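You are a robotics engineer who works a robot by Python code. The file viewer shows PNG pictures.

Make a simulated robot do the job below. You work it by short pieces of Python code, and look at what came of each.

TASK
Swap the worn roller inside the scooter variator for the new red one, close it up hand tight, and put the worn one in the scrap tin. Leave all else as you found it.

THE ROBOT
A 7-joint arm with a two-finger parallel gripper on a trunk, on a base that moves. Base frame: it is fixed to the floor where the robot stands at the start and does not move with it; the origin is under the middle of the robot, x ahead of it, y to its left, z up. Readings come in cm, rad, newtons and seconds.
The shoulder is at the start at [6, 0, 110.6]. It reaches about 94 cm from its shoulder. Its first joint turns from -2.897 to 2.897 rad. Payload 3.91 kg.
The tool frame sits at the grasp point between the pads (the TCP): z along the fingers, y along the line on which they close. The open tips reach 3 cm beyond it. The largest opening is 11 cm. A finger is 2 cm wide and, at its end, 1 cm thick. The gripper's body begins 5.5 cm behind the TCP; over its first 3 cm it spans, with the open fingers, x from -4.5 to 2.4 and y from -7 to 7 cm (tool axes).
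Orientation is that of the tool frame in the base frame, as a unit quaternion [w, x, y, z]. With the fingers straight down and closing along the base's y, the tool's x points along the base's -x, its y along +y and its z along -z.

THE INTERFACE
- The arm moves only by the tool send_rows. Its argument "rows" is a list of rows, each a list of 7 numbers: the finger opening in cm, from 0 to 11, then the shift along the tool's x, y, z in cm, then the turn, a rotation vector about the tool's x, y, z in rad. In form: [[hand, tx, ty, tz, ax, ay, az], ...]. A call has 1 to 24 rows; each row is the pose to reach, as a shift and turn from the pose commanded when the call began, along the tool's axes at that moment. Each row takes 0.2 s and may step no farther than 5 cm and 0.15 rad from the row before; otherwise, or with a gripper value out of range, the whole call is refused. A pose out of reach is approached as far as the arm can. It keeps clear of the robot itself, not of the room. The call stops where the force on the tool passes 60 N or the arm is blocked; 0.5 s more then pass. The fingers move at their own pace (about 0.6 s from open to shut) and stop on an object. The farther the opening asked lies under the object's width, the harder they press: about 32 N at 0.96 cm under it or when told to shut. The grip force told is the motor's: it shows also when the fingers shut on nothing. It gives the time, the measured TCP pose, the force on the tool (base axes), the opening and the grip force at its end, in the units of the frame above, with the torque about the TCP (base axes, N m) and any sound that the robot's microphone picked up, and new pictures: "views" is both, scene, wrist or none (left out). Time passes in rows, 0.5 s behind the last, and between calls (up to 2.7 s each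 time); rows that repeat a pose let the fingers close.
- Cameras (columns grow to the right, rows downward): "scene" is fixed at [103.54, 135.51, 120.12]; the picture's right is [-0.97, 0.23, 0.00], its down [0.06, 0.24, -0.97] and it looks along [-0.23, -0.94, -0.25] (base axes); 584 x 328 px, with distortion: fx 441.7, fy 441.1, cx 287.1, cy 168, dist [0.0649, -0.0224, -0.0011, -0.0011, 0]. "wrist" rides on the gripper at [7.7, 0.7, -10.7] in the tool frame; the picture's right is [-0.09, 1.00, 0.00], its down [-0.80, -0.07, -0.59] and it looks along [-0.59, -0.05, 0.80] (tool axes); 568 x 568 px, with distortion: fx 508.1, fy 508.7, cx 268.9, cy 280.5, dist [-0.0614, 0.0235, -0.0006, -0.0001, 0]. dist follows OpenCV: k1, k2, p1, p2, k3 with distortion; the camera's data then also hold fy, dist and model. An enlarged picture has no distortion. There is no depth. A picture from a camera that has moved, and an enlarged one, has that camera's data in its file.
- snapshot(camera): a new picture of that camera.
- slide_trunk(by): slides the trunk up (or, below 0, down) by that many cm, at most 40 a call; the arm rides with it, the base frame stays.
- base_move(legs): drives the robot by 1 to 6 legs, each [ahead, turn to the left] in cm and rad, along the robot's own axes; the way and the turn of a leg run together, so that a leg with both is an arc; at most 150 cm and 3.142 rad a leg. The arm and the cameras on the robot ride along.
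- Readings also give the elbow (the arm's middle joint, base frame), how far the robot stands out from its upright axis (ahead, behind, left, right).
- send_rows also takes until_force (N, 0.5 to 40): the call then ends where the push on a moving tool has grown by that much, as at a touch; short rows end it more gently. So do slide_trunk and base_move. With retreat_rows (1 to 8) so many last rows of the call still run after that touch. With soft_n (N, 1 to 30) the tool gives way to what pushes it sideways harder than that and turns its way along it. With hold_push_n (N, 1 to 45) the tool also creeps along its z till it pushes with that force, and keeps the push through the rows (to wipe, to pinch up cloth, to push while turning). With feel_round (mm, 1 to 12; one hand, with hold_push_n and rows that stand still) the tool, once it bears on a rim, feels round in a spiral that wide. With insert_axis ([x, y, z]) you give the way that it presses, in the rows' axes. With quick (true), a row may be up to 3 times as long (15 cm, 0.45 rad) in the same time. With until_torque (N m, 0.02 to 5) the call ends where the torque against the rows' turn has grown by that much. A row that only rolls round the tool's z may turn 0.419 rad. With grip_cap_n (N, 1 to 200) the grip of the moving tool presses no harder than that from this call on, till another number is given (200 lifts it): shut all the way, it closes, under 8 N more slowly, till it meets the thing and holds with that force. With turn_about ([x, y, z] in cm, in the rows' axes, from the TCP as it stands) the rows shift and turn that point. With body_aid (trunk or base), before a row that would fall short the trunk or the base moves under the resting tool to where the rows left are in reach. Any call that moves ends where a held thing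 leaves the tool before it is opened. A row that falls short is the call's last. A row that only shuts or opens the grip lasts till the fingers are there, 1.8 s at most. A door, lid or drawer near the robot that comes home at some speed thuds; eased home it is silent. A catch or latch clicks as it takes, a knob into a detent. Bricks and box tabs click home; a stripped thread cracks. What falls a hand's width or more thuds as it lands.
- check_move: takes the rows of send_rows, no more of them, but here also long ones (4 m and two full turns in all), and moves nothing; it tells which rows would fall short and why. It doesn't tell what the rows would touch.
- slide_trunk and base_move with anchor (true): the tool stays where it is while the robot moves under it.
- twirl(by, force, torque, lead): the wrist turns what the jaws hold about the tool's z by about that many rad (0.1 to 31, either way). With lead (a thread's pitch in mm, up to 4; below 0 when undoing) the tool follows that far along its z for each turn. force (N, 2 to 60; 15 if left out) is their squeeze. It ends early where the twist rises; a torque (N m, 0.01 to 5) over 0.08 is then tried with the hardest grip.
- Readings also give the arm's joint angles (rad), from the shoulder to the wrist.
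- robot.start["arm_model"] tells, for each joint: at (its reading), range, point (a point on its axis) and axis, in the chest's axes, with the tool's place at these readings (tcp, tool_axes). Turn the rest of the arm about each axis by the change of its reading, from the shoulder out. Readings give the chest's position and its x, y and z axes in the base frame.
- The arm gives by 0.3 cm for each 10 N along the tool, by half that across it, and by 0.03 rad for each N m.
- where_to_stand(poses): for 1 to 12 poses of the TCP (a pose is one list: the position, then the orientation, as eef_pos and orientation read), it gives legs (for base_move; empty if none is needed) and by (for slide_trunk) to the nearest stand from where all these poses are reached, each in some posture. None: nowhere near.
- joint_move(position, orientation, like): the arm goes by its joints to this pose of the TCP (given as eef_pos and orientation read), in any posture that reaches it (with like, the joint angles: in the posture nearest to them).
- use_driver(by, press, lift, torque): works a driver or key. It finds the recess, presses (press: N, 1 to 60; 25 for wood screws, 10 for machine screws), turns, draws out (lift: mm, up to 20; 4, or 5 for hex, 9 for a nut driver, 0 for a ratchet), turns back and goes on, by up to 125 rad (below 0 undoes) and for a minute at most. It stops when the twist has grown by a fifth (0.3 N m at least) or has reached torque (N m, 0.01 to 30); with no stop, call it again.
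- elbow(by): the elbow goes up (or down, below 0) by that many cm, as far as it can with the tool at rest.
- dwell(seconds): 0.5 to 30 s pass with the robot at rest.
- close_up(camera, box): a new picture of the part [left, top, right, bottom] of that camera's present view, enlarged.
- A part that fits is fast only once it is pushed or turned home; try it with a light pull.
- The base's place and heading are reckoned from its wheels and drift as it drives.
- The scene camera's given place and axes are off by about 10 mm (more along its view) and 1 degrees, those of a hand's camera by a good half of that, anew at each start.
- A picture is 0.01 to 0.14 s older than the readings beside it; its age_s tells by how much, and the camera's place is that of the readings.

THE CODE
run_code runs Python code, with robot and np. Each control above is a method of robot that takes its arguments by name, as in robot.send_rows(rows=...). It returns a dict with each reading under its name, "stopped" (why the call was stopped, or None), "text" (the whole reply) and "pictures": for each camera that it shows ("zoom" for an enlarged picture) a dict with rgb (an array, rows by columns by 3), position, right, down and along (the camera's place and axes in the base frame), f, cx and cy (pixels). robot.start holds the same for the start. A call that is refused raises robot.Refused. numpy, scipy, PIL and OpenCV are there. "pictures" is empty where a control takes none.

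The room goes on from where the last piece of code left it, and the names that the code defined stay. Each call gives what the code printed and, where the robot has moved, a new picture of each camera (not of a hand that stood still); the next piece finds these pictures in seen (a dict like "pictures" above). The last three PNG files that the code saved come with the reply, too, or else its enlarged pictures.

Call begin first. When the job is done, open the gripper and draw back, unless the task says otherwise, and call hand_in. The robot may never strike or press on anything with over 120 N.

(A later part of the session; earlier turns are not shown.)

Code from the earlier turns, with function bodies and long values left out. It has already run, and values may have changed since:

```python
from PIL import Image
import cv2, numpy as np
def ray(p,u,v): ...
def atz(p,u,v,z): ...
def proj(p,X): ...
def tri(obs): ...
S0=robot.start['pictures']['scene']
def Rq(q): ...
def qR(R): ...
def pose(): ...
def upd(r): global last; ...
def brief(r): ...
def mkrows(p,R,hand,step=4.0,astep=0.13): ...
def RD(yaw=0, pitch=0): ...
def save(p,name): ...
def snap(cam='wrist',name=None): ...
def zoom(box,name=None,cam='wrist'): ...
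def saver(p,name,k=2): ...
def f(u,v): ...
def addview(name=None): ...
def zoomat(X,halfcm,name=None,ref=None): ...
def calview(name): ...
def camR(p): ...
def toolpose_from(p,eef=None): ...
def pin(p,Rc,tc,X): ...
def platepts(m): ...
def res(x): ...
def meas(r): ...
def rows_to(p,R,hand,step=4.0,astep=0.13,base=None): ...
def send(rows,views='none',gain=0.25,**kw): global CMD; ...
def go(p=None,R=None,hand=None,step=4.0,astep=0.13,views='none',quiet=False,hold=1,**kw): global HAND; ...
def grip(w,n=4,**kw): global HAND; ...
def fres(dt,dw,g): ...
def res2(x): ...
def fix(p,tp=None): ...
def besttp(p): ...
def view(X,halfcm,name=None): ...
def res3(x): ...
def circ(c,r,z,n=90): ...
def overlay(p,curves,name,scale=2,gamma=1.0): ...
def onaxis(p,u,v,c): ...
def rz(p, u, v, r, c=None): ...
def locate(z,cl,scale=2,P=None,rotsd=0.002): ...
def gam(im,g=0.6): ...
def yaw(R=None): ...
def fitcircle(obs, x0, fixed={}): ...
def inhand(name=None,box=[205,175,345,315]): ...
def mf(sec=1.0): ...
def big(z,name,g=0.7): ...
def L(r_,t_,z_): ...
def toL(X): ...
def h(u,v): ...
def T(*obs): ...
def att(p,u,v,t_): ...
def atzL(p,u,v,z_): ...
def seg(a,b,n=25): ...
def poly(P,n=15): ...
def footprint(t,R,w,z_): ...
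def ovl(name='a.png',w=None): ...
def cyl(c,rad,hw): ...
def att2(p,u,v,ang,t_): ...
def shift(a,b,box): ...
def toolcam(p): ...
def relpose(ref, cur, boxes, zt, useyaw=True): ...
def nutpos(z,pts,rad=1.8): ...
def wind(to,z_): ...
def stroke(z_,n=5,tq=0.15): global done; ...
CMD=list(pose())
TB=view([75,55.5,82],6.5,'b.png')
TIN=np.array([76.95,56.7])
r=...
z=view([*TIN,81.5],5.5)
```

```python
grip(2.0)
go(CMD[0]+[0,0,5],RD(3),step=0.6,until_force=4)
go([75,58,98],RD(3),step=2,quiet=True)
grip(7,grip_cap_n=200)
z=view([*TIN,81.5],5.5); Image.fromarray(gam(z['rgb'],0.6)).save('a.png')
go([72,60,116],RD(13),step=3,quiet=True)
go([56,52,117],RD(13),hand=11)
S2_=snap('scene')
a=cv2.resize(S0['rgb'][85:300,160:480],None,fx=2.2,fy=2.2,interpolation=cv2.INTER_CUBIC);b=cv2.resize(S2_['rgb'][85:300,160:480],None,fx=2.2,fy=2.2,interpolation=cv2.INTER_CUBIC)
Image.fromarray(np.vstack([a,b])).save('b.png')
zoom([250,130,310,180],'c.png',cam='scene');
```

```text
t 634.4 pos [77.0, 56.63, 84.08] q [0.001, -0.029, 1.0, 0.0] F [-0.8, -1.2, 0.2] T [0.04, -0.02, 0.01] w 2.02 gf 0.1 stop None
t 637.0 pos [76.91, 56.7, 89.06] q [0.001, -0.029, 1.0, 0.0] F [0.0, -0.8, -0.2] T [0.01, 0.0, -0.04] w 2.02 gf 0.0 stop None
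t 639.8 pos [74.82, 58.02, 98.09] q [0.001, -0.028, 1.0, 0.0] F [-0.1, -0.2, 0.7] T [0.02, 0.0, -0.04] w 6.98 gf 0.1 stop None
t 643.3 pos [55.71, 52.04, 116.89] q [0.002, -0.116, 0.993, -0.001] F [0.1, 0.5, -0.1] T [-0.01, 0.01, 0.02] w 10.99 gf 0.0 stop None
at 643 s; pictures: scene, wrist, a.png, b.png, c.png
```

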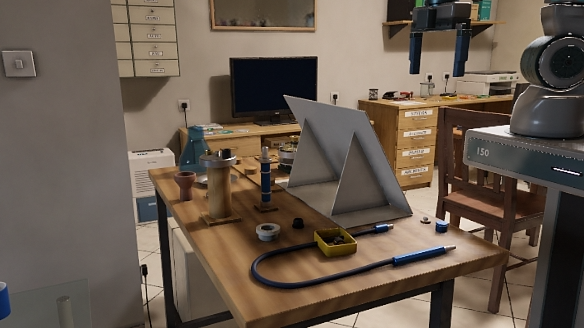

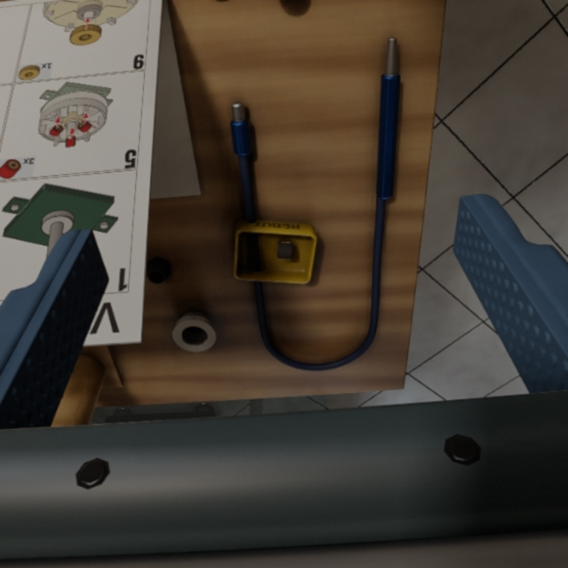

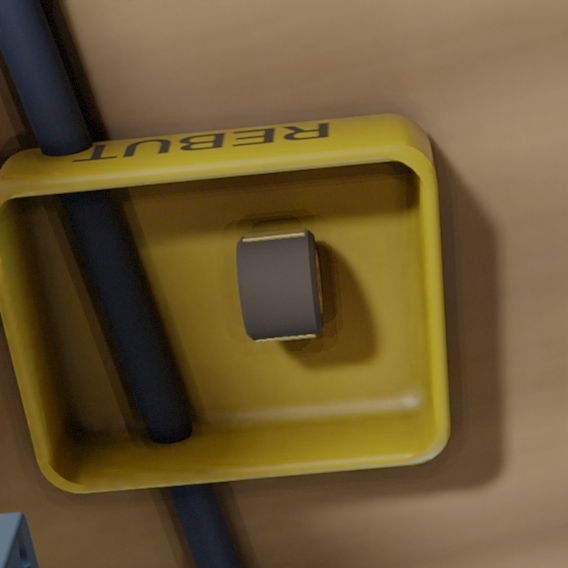

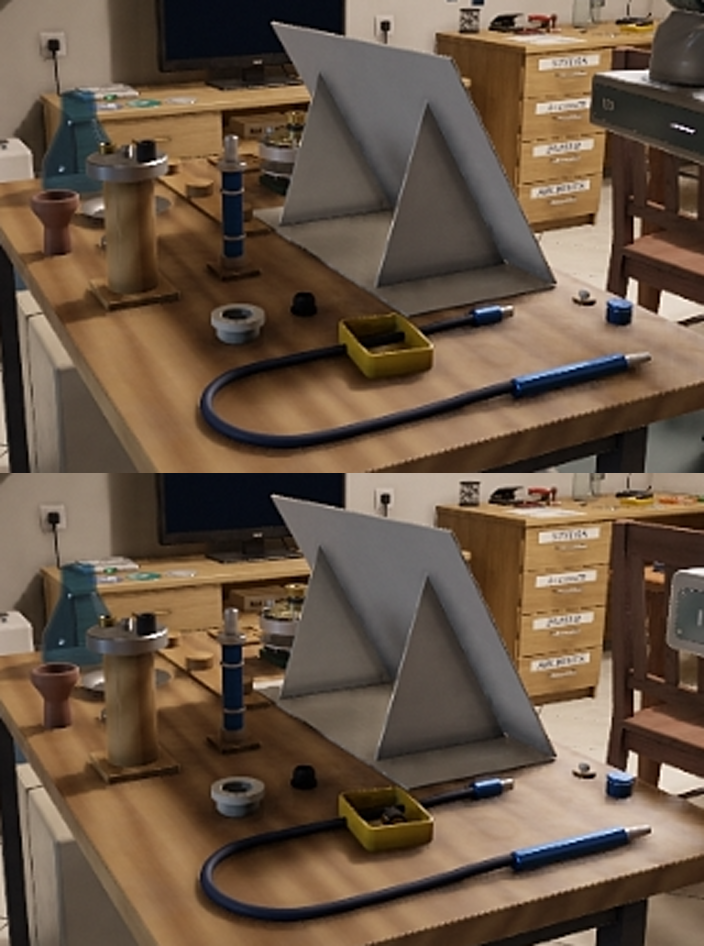

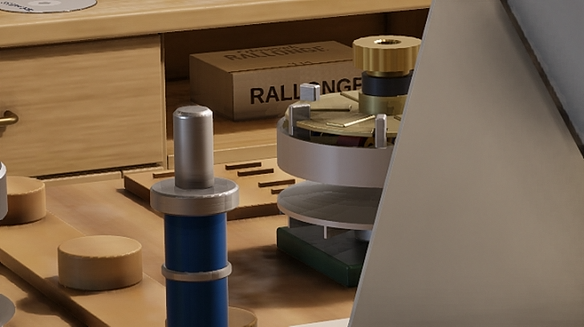

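Request:
hand_in()

```text
Handed in.
```

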